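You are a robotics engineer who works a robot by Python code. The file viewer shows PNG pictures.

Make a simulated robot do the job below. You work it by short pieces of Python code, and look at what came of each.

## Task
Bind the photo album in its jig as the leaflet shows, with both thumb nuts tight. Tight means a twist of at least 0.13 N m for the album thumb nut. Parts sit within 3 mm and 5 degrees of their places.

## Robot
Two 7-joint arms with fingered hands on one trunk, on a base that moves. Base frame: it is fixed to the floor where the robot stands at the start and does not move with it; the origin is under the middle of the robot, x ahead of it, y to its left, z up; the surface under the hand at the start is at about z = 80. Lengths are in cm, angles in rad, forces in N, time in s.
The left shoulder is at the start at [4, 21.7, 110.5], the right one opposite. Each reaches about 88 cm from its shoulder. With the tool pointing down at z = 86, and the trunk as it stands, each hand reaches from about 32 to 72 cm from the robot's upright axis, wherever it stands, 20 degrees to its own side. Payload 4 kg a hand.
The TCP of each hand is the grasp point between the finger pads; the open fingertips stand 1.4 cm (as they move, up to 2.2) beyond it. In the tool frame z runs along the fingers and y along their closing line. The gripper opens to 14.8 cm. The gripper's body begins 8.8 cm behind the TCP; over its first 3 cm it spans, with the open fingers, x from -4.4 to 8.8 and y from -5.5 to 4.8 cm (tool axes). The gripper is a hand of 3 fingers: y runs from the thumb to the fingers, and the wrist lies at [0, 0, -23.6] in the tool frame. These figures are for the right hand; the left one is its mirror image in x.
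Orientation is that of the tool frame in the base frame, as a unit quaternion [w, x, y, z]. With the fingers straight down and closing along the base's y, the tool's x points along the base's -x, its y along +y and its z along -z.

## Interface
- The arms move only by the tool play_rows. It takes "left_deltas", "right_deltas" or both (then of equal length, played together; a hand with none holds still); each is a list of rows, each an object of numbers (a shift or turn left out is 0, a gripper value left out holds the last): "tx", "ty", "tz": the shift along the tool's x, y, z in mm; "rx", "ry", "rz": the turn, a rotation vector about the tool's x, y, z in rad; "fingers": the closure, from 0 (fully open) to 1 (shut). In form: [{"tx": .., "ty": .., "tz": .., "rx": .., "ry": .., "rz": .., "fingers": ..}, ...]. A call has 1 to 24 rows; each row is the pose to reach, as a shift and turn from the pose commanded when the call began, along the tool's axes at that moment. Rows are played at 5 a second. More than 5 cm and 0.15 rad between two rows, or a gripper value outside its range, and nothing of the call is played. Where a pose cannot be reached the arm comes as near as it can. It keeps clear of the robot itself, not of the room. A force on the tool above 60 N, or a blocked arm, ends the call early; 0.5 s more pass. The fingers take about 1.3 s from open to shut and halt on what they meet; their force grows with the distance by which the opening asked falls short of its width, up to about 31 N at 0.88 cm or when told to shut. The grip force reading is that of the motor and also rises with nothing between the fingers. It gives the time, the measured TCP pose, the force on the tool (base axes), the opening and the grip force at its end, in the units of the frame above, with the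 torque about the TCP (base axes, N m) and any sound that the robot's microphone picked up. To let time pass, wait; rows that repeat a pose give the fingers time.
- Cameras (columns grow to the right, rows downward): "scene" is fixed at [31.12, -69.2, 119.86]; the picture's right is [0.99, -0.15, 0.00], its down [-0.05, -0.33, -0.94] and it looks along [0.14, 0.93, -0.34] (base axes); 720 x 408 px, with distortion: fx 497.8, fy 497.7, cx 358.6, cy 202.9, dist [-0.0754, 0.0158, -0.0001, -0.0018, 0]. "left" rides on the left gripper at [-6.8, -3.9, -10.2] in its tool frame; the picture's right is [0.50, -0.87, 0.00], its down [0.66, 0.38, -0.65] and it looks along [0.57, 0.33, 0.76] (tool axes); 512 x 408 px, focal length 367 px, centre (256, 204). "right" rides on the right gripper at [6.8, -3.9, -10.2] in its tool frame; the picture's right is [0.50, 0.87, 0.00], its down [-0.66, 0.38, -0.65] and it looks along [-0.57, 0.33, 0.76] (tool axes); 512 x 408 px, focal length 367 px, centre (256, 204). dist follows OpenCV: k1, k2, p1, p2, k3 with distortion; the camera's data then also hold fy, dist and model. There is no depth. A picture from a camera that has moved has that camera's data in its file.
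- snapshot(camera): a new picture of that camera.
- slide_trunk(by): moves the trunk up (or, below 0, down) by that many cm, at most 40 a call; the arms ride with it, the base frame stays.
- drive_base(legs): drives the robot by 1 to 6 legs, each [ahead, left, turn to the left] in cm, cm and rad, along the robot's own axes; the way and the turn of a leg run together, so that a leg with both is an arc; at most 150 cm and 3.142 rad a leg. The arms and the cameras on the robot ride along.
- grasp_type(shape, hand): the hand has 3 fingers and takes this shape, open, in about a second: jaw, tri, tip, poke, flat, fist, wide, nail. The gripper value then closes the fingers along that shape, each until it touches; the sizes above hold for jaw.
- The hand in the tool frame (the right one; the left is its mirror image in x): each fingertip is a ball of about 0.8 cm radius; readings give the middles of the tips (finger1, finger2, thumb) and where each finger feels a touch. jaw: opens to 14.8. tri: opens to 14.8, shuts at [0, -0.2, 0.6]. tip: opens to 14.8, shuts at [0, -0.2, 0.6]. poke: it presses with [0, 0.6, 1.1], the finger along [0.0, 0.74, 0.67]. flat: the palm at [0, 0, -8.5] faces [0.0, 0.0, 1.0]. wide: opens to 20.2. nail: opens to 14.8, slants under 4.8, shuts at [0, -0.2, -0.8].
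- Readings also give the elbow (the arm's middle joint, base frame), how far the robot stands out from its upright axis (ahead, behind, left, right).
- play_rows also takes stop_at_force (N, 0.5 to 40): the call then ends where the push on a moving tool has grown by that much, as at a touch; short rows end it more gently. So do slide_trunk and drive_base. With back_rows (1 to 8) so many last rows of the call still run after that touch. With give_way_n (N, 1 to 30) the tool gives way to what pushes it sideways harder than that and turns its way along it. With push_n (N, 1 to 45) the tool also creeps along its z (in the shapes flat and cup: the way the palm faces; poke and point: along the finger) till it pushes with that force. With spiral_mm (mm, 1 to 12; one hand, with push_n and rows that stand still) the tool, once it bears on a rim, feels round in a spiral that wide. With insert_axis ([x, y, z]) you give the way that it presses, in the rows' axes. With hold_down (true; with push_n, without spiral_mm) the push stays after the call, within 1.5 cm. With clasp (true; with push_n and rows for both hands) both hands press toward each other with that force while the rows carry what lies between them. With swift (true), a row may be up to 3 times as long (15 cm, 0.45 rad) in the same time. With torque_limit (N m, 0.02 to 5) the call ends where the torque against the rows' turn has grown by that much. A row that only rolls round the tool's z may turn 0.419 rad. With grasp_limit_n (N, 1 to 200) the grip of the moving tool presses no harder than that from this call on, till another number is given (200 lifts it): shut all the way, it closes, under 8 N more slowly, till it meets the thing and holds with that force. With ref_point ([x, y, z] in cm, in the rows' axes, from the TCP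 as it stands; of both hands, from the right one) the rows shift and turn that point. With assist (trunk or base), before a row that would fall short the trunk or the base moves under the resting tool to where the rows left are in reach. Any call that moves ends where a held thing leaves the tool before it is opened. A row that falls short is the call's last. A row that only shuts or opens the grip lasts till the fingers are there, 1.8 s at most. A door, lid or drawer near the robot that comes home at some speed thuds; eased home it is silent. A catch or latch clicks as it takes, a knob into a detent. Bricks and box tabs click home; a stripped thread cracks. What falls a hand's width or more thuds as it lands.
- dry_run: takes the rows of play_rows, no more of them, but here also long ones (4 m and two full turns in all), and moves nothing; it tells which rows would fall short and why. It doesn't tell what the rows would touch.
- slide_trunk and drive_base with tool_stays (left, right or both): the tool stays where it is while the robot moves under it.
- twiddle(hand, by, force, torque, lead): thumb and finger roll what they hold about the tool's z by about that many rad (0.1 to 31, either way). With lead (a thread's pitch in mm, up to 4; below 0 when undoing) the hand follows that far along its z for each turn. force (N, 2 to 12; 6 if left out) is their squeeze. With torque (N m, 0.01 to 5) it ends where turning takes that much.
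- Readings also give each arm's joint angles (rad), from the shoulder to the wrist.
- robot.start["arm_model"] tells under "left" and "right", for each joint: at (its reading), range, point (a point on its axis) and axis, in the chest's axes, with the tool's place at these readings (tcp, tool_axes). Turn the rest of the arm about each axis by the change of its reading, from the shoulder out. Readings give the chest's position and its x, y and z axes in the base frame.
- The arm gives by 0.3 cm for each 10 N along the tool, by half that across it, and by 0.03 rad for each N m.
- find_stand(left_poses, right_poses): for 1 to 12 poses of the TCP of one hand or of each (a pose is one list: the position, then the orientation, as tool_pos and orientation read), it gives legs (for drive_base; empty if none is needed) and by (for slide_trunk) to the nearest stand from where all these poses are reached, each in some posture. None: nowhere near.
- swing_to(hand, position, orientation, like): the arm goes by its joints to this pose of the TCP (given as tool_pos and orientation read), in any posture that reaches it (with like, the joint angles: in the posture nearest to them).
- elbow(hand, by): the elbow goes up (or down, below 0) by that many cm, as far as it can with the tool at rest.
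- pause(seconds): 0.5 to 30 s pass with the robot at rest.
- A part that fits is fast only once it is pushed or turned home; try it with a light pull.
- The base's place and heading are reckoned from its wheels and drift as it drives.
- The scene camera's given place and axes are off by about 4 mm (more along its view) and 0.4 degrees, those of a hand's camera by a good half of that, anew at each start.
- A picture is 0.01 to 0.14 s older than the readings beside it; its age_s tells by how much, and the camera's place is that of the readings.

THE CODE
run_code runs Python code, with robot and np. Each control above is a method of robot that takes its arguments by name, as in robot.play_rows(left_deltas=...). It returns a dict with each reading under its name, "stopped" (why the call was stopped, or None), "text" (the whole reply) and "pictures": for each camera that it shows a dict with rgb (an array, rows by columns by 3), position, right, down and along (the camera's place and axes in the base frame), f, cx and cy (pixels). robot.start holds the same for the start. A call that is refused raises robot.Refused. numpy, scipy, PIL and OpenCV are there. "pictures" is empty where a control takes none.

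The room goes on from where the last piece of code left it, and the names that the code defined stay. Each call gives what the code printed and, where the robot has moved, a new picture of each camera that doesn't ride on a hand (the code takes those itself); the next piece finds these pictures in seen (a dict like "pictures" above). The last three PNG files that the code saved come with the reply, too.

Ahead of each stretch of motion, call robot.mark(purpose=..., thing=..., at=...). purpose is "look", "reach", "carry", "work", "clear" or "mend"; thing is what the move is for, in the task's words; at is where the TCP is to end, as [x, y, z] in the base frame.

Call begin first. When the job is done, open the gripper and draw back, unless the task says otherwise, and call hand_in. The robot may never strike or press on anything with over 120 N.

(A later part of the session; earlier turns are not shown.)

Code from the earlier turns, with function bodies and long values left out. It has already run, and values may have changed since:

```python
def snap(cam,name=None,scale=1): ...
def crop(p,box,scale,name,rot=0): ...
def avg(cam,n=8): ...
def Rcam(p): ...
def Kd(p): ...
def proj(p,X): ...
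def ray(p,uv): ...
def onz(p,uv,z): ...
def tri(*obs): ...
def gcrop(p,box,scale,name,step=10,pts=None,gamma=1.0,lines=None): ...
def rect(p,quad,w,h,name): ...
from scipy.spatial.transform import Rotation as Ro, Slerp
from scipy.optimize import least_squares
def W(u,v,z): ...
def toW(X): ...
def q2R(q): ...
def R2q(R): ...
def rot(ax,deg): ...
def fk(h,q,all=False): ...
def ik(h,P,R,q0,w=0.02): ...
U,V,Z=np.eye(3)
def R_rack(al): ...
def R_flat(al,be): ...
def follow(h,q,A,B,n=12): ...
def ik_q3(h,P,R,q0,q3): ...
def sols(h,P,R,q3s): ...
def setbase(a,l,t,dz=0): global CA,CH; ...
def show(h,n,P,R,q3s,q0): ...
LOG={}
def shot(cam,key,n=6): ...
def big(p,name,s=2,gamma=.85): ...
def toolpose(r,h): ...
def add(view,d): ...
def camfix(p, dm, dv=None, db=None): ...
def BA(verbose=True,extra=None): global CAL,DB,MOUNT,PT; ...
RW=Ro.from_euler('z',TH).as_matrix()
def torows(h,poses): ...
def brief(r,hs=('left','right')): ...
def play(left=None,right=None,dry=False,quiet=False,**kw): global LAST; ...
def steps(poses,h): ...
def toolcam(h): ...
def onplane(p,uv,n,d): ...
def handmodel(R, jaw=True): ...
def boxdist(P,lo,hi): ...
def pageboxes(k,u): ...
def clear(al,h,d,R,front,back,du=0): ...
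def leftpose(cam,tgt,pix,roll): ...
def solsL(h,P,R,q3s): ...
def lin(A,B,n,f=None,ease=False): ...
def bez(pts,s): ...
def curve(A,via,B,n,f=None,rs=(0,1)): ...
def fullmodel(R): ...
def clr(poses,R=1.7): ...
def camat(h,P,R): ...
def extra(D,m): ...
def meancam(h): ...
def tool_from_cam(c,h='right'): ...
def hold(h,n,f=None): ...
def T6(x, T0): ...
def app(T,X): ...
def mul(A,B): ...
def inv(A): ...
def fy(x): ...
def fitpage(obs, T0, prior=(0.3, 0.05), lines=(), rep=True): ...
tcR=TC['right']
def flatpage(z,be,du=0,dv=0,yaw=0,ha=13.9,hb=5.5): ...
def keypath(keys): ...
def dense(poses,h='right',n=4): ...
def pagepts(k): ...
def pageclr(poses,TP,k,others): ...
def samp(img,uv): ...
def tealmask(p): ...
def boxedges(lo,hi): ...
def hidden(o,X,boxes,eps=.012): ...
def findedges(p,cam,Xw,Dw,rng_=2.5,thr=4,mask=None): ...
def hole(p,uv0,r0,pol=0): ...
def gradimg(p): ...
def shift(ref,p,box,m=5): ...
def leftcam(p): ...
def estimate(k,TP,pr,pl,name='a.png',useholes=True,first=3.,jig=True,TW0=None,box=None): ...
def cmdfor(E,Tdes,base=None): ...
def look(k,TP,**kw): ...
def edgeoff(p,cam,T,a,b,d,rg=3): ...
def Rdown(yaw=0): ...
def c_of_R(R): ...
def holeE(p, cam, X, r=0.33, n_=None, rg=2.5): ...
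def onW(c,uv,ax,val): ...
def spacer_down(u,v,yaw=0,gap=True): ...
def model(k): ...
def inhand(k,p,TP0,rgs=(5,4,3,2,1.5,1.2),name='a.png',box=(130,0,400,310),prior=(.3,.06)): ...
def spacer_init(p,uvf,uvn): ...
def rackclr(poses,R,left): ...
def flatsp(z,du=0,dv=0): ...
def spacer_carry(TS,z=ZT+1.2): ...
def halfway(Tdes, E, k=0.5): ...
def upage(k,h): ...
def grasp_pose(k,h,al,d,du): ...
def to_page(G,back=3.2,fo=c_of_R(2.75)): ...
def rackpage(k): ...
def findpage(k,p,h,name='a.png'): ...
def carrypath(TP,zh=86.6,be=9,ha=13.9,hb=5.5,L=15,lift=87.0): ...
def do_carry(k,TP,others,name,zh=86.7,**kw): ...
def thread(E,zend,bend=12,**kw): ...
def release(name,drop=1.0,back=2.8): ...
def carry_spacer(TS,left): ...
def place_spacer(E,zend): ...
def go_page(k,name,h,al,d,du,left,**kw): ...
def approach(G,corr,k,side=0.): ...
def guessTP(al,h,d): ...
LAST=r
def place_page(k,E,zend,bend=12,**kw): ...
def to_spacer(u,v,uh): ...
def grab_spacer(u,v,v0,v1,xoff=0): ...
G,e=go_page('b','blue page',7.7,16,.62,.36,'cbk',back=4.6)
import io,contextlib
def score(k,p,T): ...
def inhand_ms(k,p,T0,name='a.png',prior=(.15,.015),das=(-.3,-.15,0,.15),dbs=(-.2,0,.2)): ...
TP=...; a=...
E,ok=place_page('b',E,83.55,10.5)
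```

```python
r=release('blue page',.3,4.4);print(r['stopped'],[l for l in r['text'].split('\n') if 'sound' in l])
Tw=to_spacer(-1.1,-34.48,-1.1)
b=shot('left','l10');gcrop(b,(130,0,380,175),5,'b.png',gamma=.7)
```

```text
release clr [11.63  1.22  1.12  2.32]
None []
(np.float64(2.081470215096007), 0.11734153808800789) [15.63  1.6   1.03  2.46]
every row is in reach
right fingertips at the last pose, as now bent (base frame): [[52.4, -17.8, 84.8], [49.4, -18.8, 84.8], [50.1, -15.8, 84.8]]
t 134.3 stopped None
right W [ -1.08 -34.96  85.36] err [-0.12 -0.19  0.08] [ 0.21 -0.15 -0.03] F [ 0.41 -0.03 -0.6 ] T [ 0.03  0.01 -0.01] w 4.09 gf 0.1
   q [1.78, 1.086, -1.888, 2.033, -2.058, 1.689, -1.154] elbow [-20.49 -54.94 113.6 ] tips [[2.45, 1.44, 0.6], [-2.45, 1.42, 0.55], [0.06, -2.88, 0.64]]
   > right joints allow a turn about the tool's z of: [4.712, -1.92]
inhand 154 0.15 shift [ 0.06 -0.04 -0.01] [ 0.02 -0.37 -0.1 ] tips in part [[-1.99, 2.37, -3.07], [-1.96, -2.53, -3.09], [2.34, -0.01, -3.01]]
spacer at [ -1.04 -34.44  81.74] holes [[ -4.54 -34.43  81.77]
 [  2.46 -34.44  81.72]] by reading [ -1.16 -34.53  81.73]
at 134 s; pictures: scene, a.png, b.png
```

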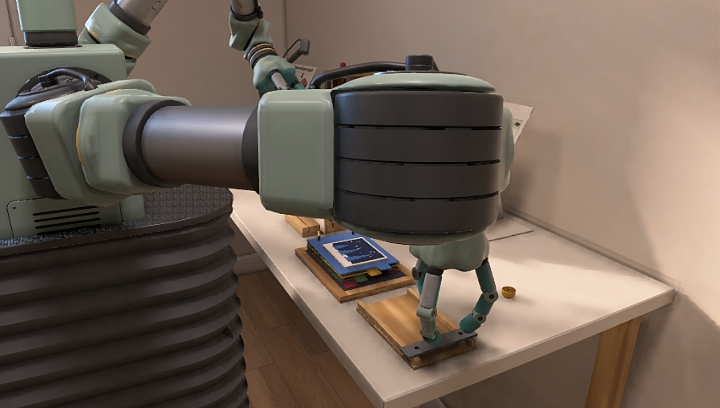

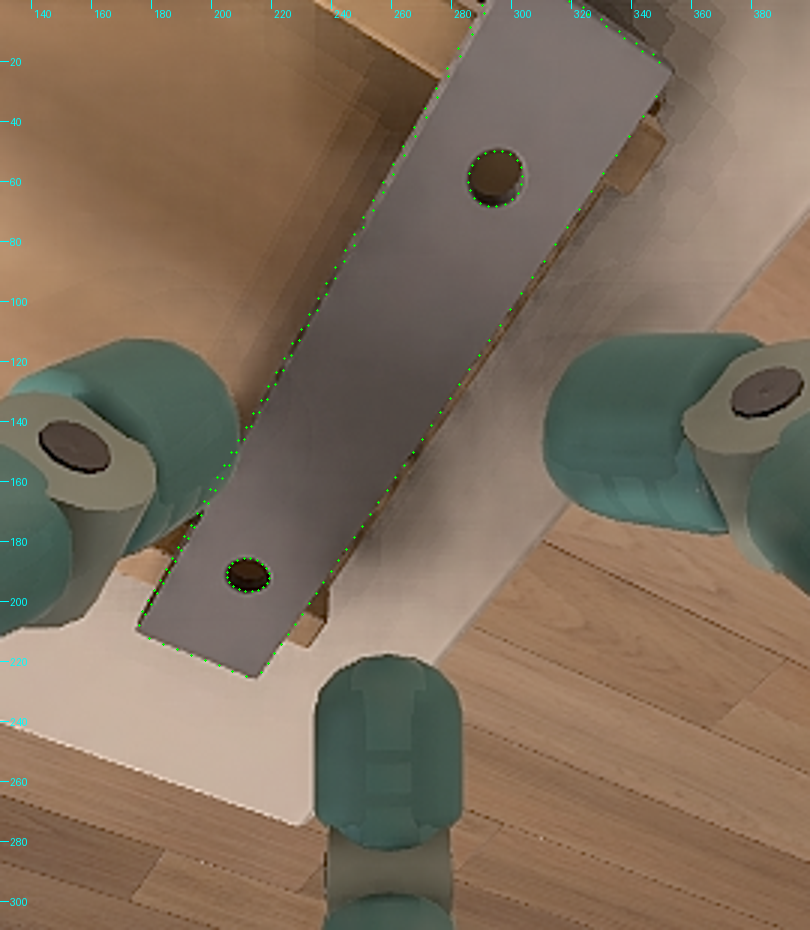

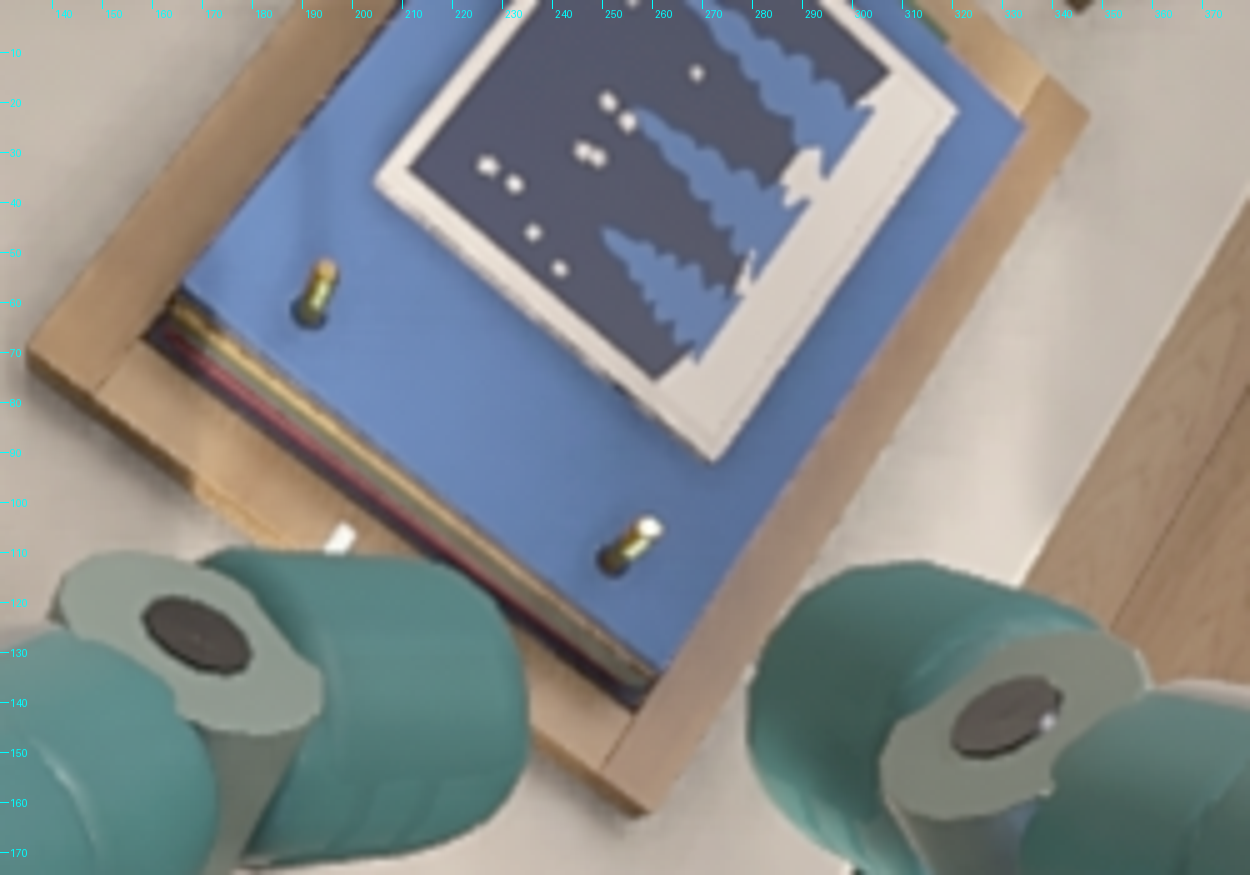

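```python
def lying(k,pl,z0,**kw):
    M=model(k);cl,_=leftcam(pl);mask=tealmask(pl);x=np.zeros(5)
    def st(x):return flatpage(z0+x[0],x[1],x[2],x[3],x[4],**kw)
    for rg in(3,2,1.5,1.2):
        T=st(x);vis=~hidden(app(inv(T),cl['position']),M['X'],M['B']);X=M['X'][vis]
        ok,uv,n=findedges(pl,cl,app(T,X),M['D'][vis]@T[1].T,rg,mask=mask);X,uv,n=X[ok],uv[ok],n[ok]
        def f(x):
            d=((proj(cl,app(st(x),X))-uv)*n).sum(1);f.d=d;return np.r_[d/np.sqrt(np.sqrt(1+(d/.5)**2)),x[1]/1.,x[2:4]/.03]
        x=least_squares(f,x).x
    print(k,'mid z',round(z0+x[0],2),'pitch,du,dv,yaw',x[1:],np.median(np.abs(f.d)).round(2))
for k,key,z in(('r','l6',81.37),('g','l8',81.92),('y','l9',82.47),('b','l10',83.02)):lying(k,LOG[key],z)
TS=grab_spacer(-1.08,-34.46,-34.46-.6,-34.46-.6,0)
print(TS[0],np.degrees(Ro.from_matrix(TS[1]@np.c_[[0,-1,0],[1,0,0],[0,0,1]].T).as_rotvec()))
if LAST['right_finger_force']>7 and 2.2<LAST['right_width']<3.1: E=carry_spacer(TS,'ck')
```

```text
r mid z 81.44 pitch,du,dv,yaw [0.17 0.03 0.01 0.84] 0.19
g mid z 81.98 pitch,du,dv,yaw [ 0.55 -0.03  0.02 -0.95] 0.2
y mid z 82.57 pitch,du,dv,yaw [ 0.38 -0.03  0.02  0.39] 0.15
b mid z 83.19 pitch,du,dv,yaw [ 0.23 -0.02 -0.   -0.87] 0.2
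t 136.2 stopped None
right W [ -1.1  -34.96  82.35] err [-0.16 -0.11  0.03] [ 0.21 -0.15 -0.03] F [-0.09  0.03  0.4 ] T [-0.01 -0.01 -0.01] w 4.09 gf 0.1
   q [1.709, 1.082, -1.895, 2.023, -2.089, 1.623, -1.121] elbow [-20.04 -54.57 112.39] tips [[2.45, 1.44, 0.6], [-2.45, 1.42, 0.55], [0.06, -2.88, 0.64]]
   > right joints allow a turn about the tool's z of: [4.712, -1.92]
t 137.4 stopped None
right W [ -1.1  -35.01  82.4 ] err [-0.16 -0.16  0.08] [ 0.21 -0.15 -0.03] F [-0.06 -0.19 -0.2 ] T [-0.01 -0.01 -0.02] w 2.76 gf 10.0
   q [1.71, 1.082, -1.895, 2.023, -2.087, 1.623, -1.122] elbow [-20.   -54.84 112.08] tips [[1.76, 1.07, 0.43], [-1.63, 1.01, 0.57], [0.02, -2.41, 0.57]]
   > left_mean force: [0.08, 0.03, 0.08]
   > right_mean force: [0.08, 0.11, 0.11]
   > right_touch: [[1.81, 0.51, 0.57], [-1.66, 0.5, 0.63], [-0.02, -1.77, 0.61]]
   > right joints allow a turn about the tool's z of: [4.712, -1.92]
[array([303.03,  90.55]), array([202.49, 233.52])]
inhand 153 0.17 shift [ 0.01  0.01 -0.  ] [1.29 0.06 0.08] tips in part [[-1.72, 1.6, -0.26], [-1.72, -1.79, -0.12], [1.73, -0.2, -0.04]]
[ 0.19 -0.68  0.65] [1.29 0.04 1.  ]
(np.float64(3.786158054929503), 0.002950712923111194) 16 0.8
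every row is in reach
right fingertips at the last pose, as now bent (base frame): [[42.6, 14.7, 86.6], [39.3, 13.6, 86.5], [39.7, 17.4, 86.4]]
t 141.6 stopped None
right W [-0.22 -0.91 87.05] err [-0.05 -0.28  0.09] [ 0.39  0.1  -0.2 ] F [-0.51 -0.25  0.3 ] T [-0.03  0.02  0.01] w 2.46 gf 10.1
   q [1.682, 0.19, -1.693, 1.791, -2.035, 1.766, -0.545] elbow [ -3.25 -27.9  114.02] tips [[0.74, 0.85, 0.21], [-0.76, 0.75, 0.17], [0.05, -2.16, 0.56]]
   > right_touch: [[0.8, 0.52, 0.24], [-0.7, 0.59, 0.23], [0.01, -1.61, 0.4]]
   > right joints allow a turn about the tool's z of: [4.014, -2.443]
inhand 154 0.2 shift [-0.03  0.05 -0.01] [-5.05 -2.25  0.25] tips in part [[-1.44, 0.46, 0.01], [-1.33, -1.04, 0.01], [1.59, -0.2, -0.2]]
fit [('r', 152, 0.18), ('l', 149, 0.4), ('j', 72, 0.18)] lshift [ 0.12 -0.5 ] holes []
 moved in hand [-0.   -0.   -0.01] [-0.45  0.16 -0.03]  cam corr [-0.14 -0.1   0.04] [ 0.04 -0.06  0.01]
 hole-post mm: A [-0.07 -1.21 14.68] B [-0.19  0.08 11.56]  pitch 12.3
at 142 s; pictures: scene, c.png, b.png, a.png
```

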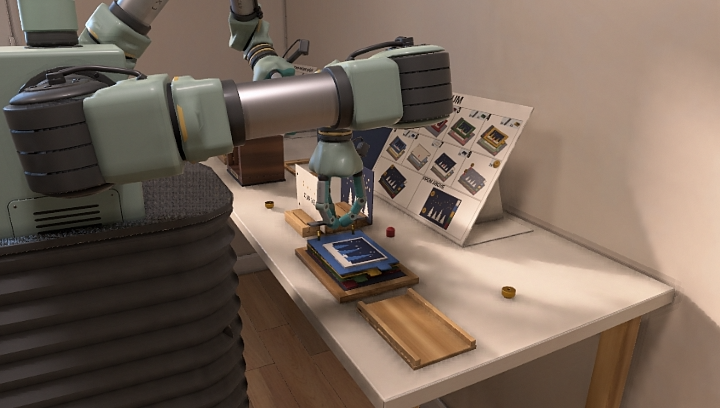

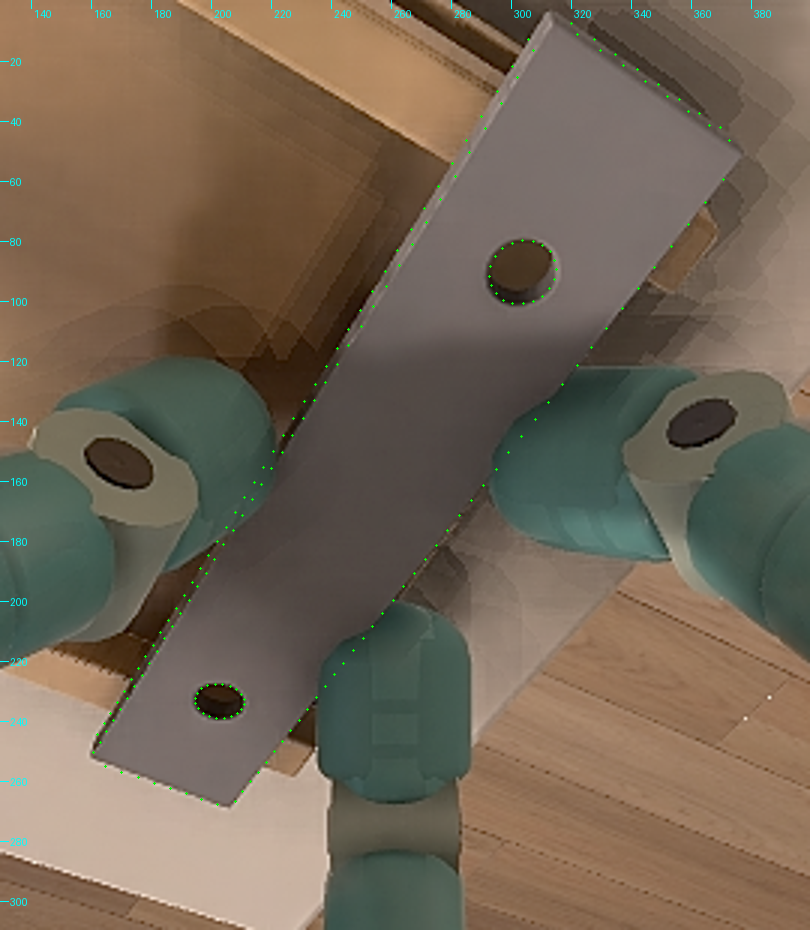

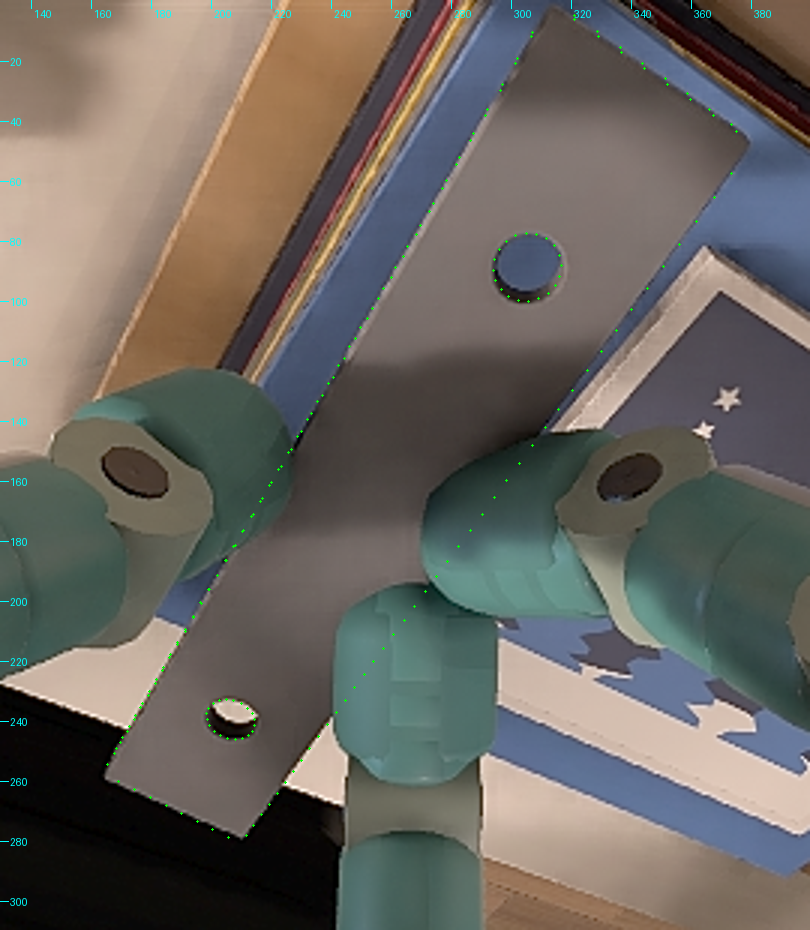

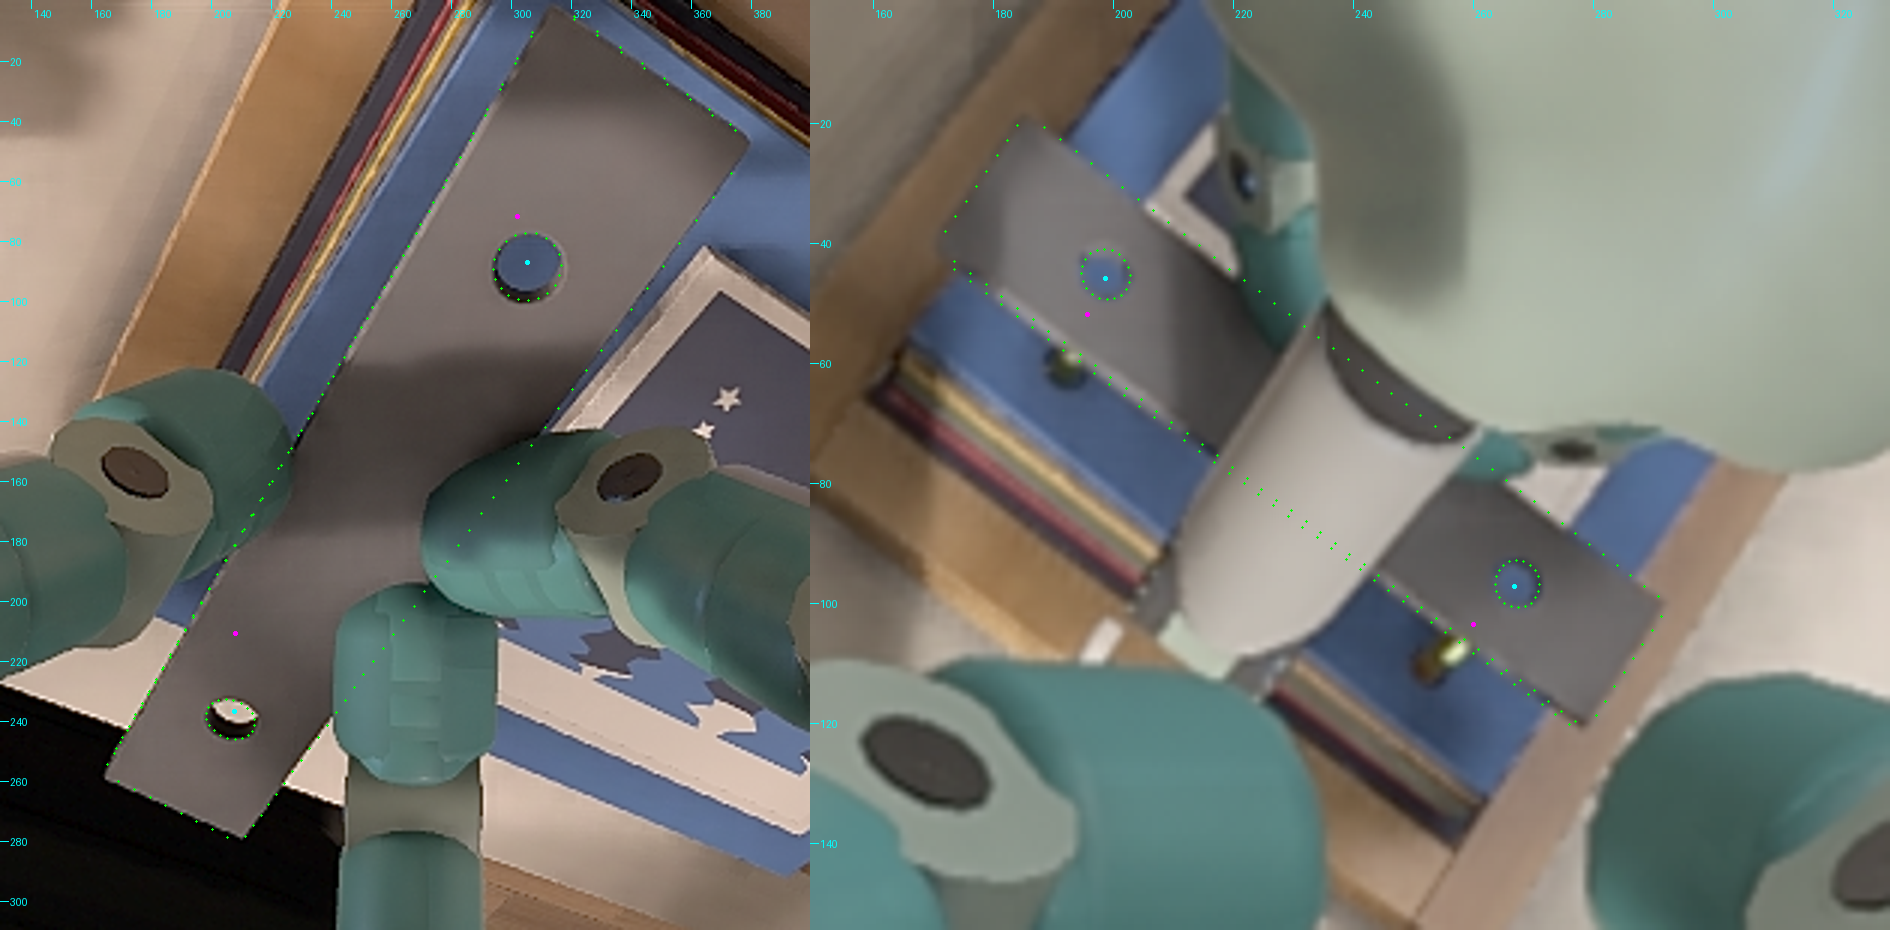

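```python
def halfway(Tdes,E,k=.7):
    R=E['T'][1];ro=np.degrees(np.arcsin(-R[2,0]));return (Tdes[0],rot(RW@U,-ro*(1-k))@Tdes[1])
E,ok=place_spacer(E,84.55)
```

```text
t 142.7 stopped None
right W [-0.28 -0.8  86.19] err [-0.1  -0.16  0.16] [ 0.03 -0.17 -0.04] F [ 0.13  0.38 -0.2 ] T [-0.01  0.03  0.04] w 2.45 gf 10.0
   q [1.611, 0.29, -1.639, 1.908, -2.107, 1.651, -0.443] elbow [ -3.9  -31.68 111.51] tips [[0.74, 0.85, 0.21], [-0.77, 0.83, 0.19], [0.05, -2.16, 0.56]]
   > right_touch: [[0.88, 0.45, 0.27], [-0.79, 0.42, 0.25], [-0.01, -1.59, 0.55]]
   > right joints allow a turn about the tool's z of: [4.014, -2.618]
fit [('r', 147, 0.18), ('l', 142, 0.37), ('j', 47, 0.49)] lshift [-0.19 -0.12] holes []
 moved in hand [-0.02  0.01 -0.02] [-0.5  -0.15 -0.68]  cam corr [-0.08 -0.04  0.12] [ 0.09 -0.04 -0.06]
 hole-post mm: A [ 0.29 -0.24  4.6 ] B [ 0.24 -0.8   5.3 ]  pitch 4.4
t 143.9 stopped None
right W [-0.24 -0.73 84.85] err [-0.04 -0.14 -0.03] [ 0.11 -0.13 -0.13] F [0.03 0.09 0.2 ] T [-0.03 -0.02 -0.02] w 2.48 gf 10.1
   q [1.588, 0.29, -1.649, 1.897, -2.115, 1.632, -0.45] elbow [ -4.   -31.41 110.57] tips [[0.86, 0.8, 0.23], [-0.77, 0.83, 0.19], [0.05, -2.16, 0.56]]
   > right_touch: [[0.85, 0.44, 0.21], [-0.76, 0.44, 0.22], [0.0, -1.64, 0.54]]
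   > right joints allow a turn about the tool's z of: [4.014, -2.618]
fit [('r', 140, 0.32), ('l', 144, 0.63), ('j', 41, 0.31)] lshift [ 0.06 -0.44] holes []
 moved in hand [0.09 0.07 0.22] [ 0.37 -2.91  1.17]  cam corr [-0.08 -0.04  0.12] [ 0.   -0.03 -0.  ]
 hole-post mm: A [ 0.61  1.47 -5.6 ] B [ 0.47  2.82 -2.2 ]  pitch 4.0
at 144 s; pictures: scene, b.png, a.png
```

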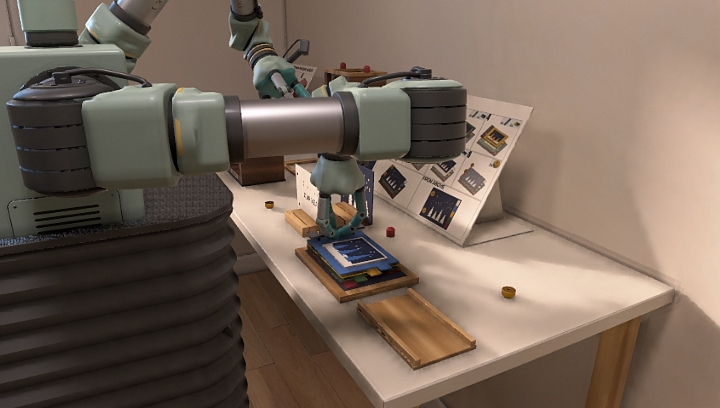

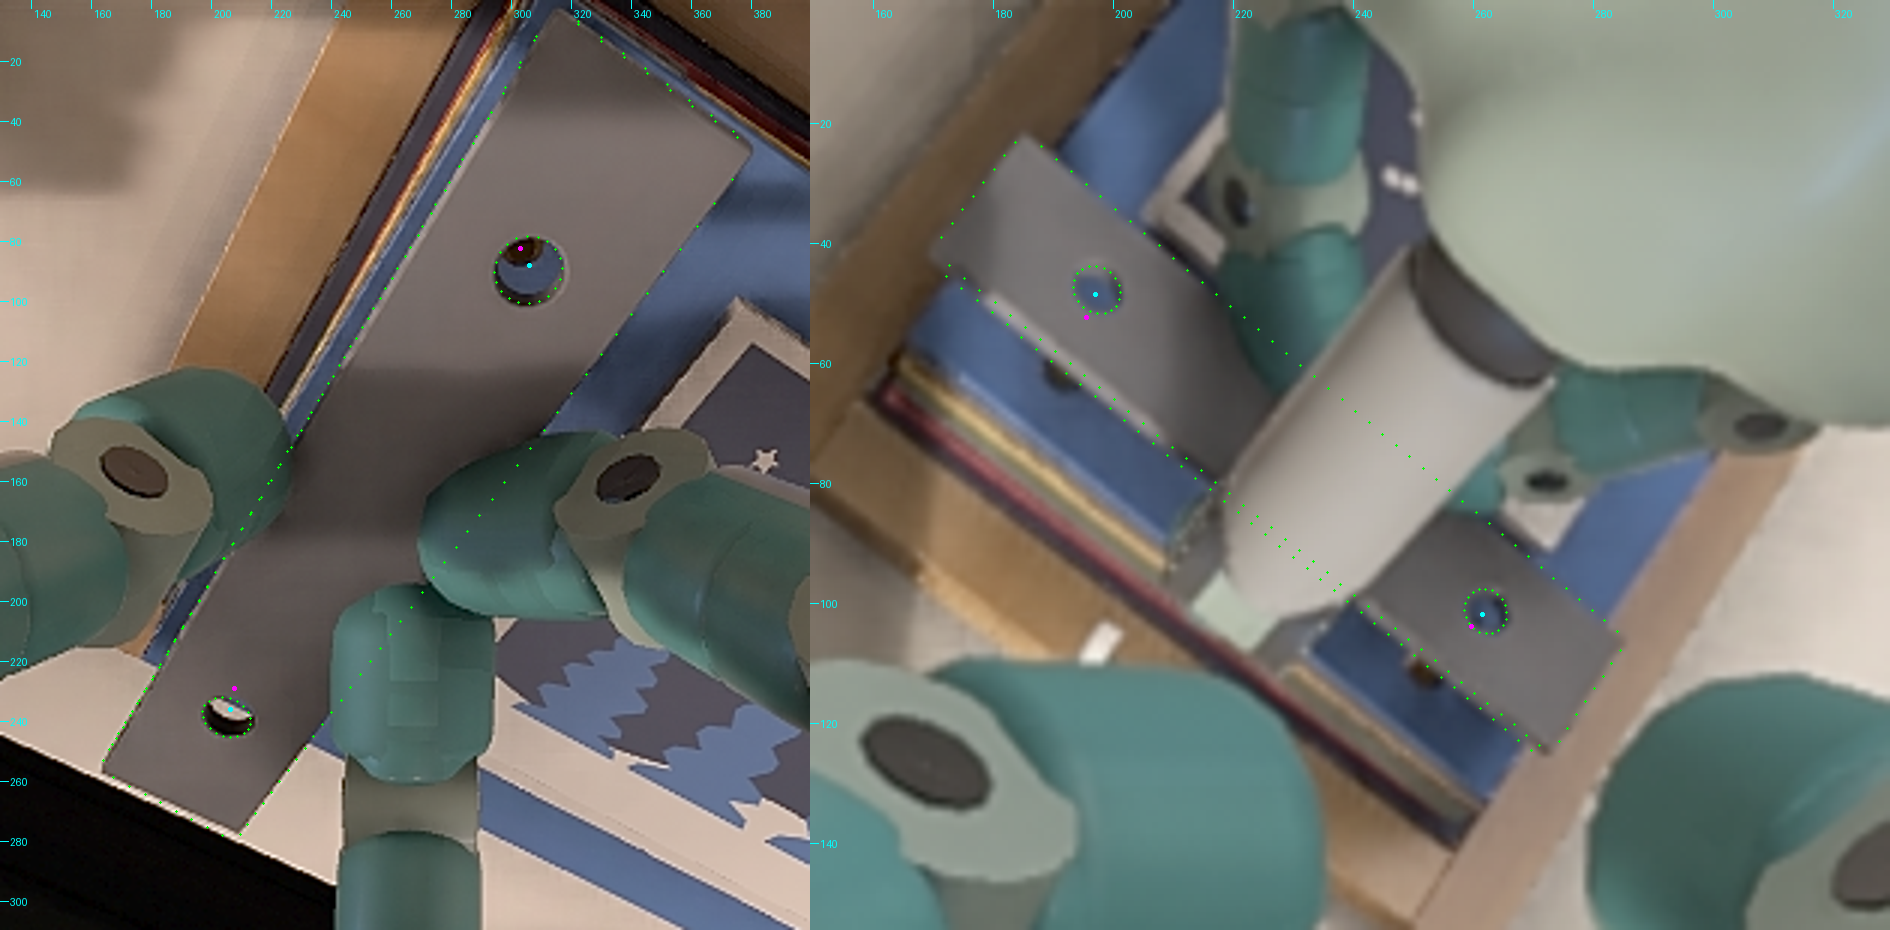

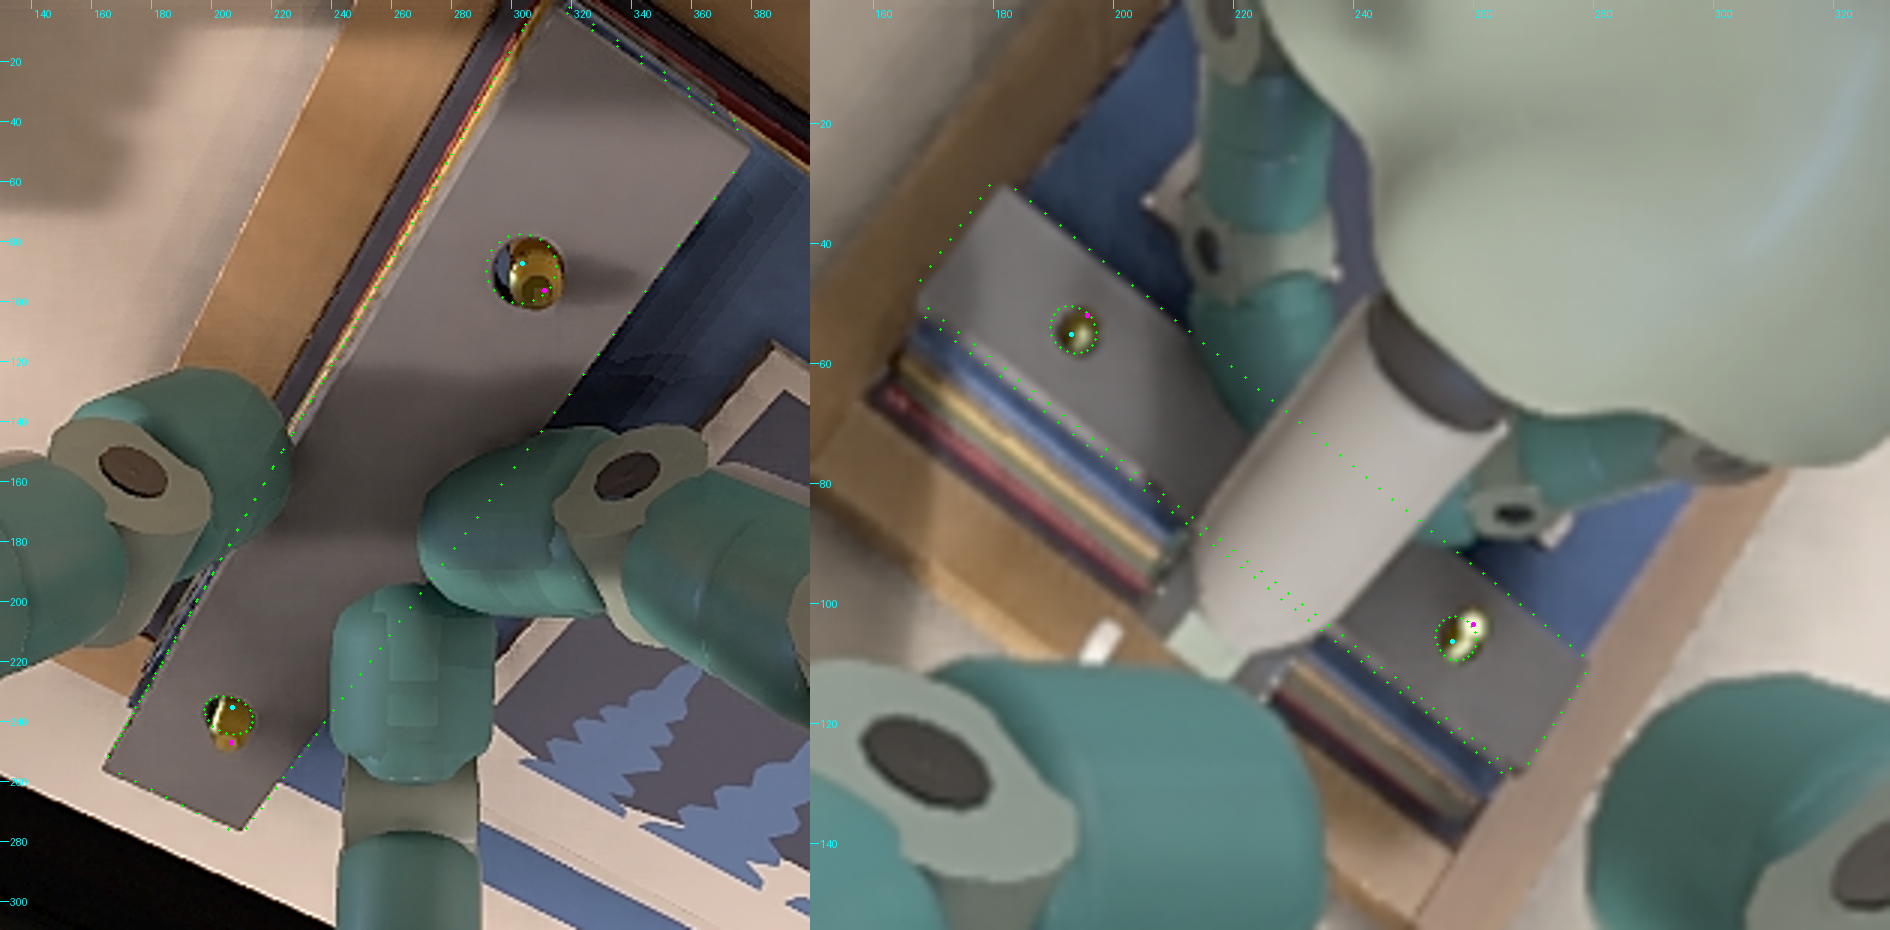

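```python
G,e=go_page('c','title page',9.3,15,.62,.36,'ck',back=4.6)
```

```text
18 (np.float64(1.2000000000000028), 0.13246277485641736) [1.55 4.24 9.62 5.34] 1.5815547054950518 at grasp [[2.23 5.25 9.27 6.35]]
every row is in reach
right fingertips at the last pose, as now bent (base frame): [[40.9, 19.9, 92.6], [41.1, 19.4, 90.9], [38.1, 19.1, 91.6]]
t 149.4 stopped None
right W [ 0.88  3.1  91.75] err [-0.08 -0.2   0.12] [ 0.05  0.06 -0.08] F [ 0.03  0.09 -0.6 ] T [0.01 0.01 0.01] w 1.41 gf 0.0
   q [1.096, 0.674, -1.321, 1.934, -1.251, 0.578, -2.588] elbow [-12.24 -44.51  97.06] tips [[1.17, 0.73, 0.58], [-1.32, 0.75, 0.5], [0.05, -1.51, 0.55]]
   > right joints allow a turn about the tool's z of: [6.283, -0.349]
inhand 148 0.14 shift [ 0.02 -0.05  0.01] [ 0.05  0.94 -0.84] tips in part [[-3.48, 11.62, 1.11], [-4.24, 9.25, 1.02], [-3.81, 10.66, -1.18]]
edge point [ 0.53  7.47 90.41] expected [ 0.6   7.49 90.4 ]
at 149 s; pictures: scene, b.png, a.png
```

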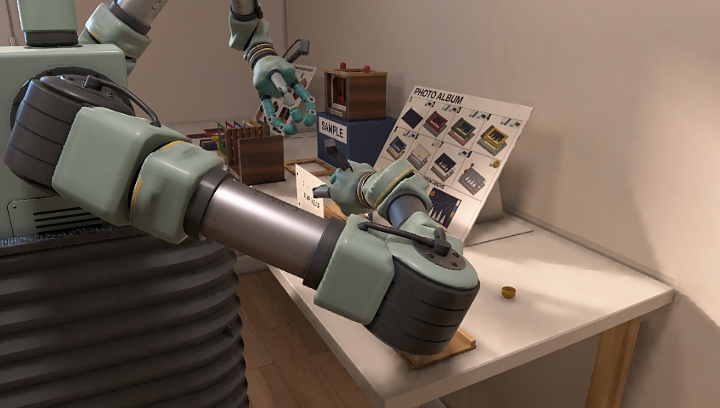

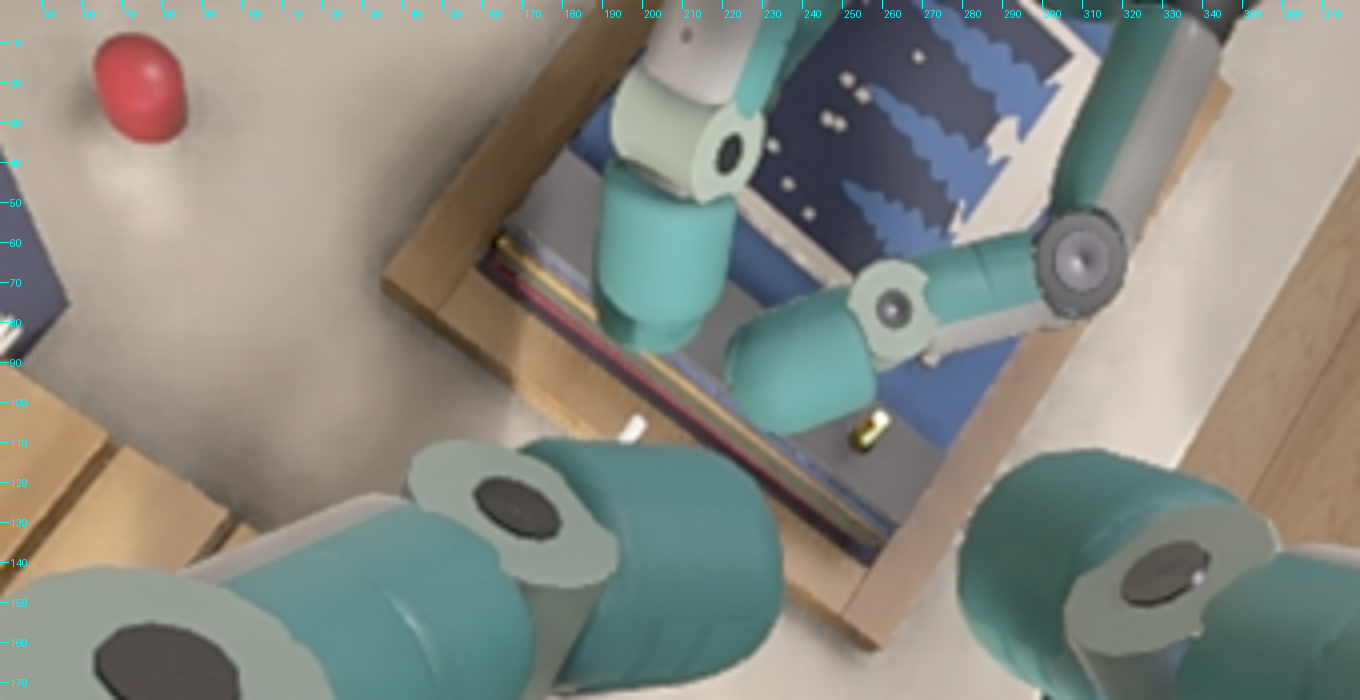

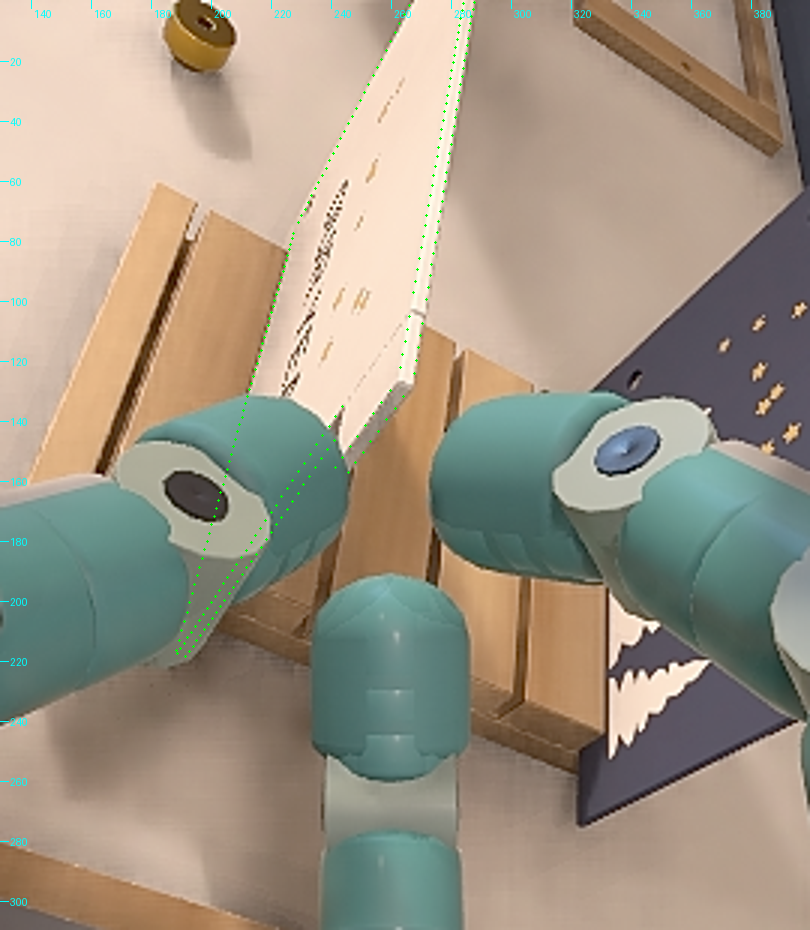

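```python
import inspect
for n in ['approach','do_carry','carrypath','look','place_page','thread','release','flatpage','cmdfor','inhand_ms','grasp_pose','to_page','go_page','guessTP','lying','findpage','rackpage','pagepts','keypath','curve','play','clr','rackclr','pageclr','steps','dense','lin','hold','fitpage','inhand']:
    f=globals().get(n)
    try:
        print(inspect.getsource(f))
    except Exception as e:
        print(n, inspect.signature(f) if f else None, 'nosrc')
print(toW(G[0]) if isinstance(G,(tuple,list)) else G)
```

```text
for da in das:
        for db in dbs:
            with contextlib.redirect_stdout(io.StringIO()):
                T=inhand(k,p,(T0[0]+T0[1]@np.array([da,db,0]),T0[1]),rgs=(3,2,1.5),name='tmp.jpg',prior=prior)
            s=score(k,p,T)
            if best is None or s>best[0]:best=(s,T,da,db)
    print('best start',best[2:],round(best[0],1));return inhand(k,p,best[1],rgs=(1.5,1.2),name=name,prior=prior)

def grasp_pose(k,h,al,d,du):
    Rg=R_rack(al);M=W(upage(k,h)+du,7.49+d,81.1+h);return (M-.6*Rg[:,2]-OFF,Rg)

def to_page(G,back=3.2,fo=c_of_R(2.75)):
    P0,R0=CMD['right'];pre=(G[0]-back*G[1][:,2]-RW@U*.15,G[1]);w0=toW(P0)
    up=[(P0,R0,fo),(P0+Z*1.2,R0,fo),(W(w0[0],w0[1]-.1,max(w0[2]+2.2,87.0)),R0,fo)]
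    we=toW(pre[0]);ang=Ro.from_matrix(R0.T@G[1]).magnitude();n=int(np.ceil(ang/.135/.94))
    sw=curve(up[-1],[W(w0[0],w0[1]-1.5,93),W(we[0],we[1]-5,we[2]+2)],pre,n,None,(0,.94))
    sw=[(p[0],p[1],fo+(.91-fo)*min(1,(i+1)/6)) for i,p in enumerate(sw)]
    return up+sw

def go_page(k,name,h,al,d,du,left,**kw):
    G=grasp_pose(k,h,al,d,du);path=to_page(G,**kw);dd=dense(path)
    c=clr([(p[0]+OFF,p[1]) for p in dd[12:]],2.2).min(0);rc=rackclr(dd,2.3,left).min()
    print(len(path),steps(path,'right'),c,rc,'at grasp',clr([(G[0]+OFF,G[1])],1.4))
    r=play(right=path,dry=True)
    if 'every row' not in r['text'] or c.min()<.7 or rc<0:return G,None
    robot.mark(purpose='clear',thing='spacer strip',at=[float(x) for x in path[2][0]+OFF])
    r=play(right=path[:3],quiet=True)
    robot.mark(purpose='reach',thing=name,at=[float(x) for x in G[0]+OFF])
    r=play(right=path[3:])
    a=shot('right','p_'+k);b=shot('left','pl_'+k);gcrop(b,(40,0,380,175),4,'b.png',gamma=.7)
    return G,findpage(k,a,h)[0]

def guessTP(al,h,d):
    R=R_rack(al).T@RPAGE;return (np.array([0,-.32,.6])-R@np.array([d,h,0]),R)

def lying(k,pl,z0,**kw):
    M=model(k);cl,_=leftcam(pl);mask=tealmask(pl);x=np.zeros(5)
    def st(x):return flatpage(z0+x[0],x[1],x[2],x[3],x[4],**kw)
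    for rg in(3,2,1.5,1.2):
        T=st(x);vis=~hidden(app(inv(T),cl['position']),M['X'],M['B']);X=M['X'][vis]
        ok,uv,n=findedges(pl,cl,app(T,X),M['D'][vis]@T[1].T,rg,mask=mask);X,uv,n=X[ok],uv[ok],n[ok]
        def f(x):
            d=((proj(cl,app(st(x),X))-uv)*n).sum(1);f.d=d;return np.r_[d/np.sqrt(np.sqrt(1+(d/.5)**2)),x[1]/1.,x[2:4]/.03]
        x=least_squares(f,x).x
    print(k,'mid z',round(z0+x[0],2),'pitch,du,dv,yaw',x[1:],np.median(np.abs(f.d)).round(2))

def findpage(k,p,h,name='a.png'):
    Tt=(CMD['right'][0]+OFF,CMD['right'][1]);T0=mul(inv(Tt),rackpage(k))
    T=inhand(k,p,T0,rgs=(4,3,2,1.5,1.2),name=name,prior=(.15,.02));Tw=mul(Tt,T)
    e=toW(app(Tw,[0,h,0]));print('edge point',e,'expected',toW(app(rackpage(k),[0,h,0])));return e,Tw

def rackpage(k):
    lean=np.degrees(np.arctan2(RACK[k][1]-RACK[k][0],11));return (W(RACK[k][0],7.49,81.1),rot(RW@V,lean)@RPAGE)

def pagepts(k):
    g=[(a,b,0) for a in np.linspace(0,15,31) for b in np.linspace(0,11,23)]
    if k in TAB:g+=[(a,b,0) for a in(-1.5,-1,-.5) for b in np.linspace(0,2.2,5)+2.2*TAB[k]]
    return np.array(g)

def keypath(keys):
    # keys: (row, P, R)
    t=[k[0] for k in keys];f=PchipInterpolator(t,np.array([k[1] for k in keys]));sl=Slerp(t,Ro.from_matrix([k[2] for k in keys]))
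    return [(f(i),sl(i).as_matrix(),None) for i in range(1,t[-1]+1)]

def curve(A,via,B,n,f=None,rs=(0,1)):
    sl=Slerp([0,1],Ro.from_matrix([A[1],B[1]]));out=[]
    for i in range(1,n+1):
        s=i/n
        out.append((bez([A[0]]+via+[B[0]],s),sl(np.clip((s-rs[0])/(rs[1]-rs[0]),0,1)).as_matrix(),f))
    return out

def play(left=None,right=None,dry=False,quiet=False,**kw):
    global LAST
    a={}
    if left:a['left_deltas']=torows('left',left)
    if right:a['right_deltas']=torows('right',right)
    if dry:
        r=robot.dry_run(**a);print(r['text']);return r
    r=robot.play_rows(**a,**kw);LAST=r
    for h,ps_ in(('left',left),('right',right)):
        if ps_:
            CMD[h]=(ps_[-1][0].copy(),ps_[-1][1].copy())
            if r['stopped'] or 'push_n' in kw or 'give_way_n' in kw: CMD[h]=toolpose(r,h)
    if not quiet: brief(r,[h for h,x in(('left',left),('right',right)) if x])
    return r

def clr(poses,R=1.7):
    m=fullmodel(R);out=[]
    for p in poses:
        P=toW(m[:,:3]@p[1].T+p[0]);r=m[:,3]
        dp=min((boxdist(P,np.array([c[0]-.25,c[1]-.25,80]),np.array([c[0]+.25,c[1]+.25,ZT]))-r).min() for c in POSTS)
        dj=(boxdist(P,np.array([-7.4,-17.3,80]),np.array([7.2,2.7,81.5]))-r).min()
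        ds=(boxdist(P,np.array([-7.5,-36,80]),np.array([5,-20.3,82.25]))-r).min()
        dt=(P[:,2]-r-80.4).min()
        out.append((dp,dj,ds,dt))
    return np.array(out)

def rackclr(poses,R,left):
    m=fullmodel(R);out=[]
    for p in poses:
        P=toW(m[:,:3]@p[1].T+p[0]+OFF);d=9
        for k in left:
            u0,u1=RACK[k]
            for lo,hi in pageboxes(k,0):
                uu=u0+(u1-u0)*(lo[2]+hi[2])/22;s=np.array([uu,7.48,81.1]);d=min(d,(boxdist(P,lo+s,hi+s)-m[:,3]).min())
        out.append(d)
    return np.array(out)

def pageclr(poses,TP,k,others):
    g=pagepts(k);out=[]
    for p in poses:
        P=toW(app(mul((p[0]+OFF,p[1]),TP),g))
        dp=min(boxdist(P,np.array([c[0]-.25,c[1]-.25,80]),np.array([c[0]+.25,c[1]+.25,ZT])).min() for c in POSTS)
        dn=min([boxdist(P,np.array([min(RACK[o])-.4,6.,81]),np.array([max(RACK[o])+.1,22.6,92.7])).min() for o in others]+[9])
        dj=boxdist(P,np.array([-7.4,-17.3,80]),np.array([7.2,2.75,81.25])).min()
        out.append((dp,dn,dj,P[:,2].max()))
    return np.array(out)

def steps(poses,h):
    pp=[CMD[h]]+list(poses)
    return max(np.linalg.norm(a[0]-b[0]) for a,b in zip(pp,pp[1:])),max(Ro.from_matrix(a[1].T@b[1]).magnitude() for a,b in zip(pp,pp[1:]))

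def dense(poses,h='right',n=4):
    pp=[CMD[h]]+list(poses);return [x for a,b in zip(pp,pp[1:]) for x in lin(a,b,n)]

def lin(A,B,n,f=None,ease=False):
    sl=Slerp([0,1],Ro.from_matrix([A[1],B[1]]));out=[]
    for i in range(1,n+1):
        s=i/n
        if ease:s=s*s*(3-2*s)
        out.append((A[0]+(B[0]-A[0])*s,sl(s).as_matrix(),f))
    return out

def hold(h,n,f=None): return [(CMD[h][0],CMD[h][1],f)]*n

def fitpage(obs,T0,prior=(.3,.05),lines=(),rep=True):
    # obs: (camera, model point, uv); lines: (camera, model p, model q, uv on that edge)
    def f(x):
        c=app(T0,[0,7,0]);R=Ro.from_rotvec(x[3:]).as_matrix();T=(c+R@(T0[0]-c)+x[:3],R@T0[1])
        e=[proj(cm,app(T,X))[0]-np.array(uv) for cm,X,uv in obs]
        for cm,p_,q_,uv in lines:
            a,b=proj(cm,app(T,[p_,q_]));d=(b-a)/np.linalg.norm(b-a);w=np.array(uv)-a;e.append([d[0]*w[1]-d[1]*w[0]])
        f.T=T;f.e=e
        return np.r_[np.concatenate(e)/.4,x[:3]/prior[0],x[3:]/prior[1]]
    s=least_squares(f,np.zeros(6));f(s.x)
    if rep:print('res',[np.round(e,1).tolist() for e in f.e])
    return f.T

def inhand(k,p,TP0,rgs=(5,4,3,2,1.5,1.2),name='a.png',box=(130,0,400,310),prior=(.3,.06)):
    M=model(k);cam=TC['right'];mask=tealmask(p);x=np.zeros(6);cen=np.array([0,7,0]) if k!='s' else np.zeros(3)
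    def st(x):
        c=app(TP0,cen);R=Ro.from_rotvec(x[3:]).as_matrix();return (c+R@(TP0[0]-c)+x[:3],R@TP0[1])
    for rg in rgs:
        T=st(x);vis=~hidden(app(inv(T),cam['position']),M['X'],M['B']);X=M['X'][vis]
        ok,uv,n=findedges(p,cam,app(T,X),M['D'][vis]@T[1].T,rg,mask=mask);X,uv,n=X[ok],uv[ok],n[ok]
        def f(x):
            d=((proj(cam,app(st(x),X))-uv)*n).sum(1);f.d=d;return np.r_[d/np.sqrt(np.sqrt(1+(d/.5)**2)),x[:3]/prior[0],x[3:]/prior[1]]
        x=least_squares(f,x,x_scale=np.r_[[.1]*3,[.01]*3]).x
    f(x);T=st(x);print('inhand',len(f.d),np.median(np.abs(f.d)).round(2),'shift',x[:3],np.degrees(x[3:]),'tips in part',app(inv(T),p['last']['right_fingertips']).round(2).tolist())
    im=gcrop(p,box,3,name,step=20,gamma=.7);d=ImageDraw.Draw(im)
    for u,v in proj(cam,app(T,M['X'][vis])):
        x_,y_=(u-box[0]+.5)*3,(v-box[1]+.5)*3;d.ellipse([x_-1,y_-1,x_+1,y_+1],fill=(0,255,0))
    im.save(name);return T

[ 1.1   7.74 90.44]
at 149 s; pictures: none, as the robot has not moved
```

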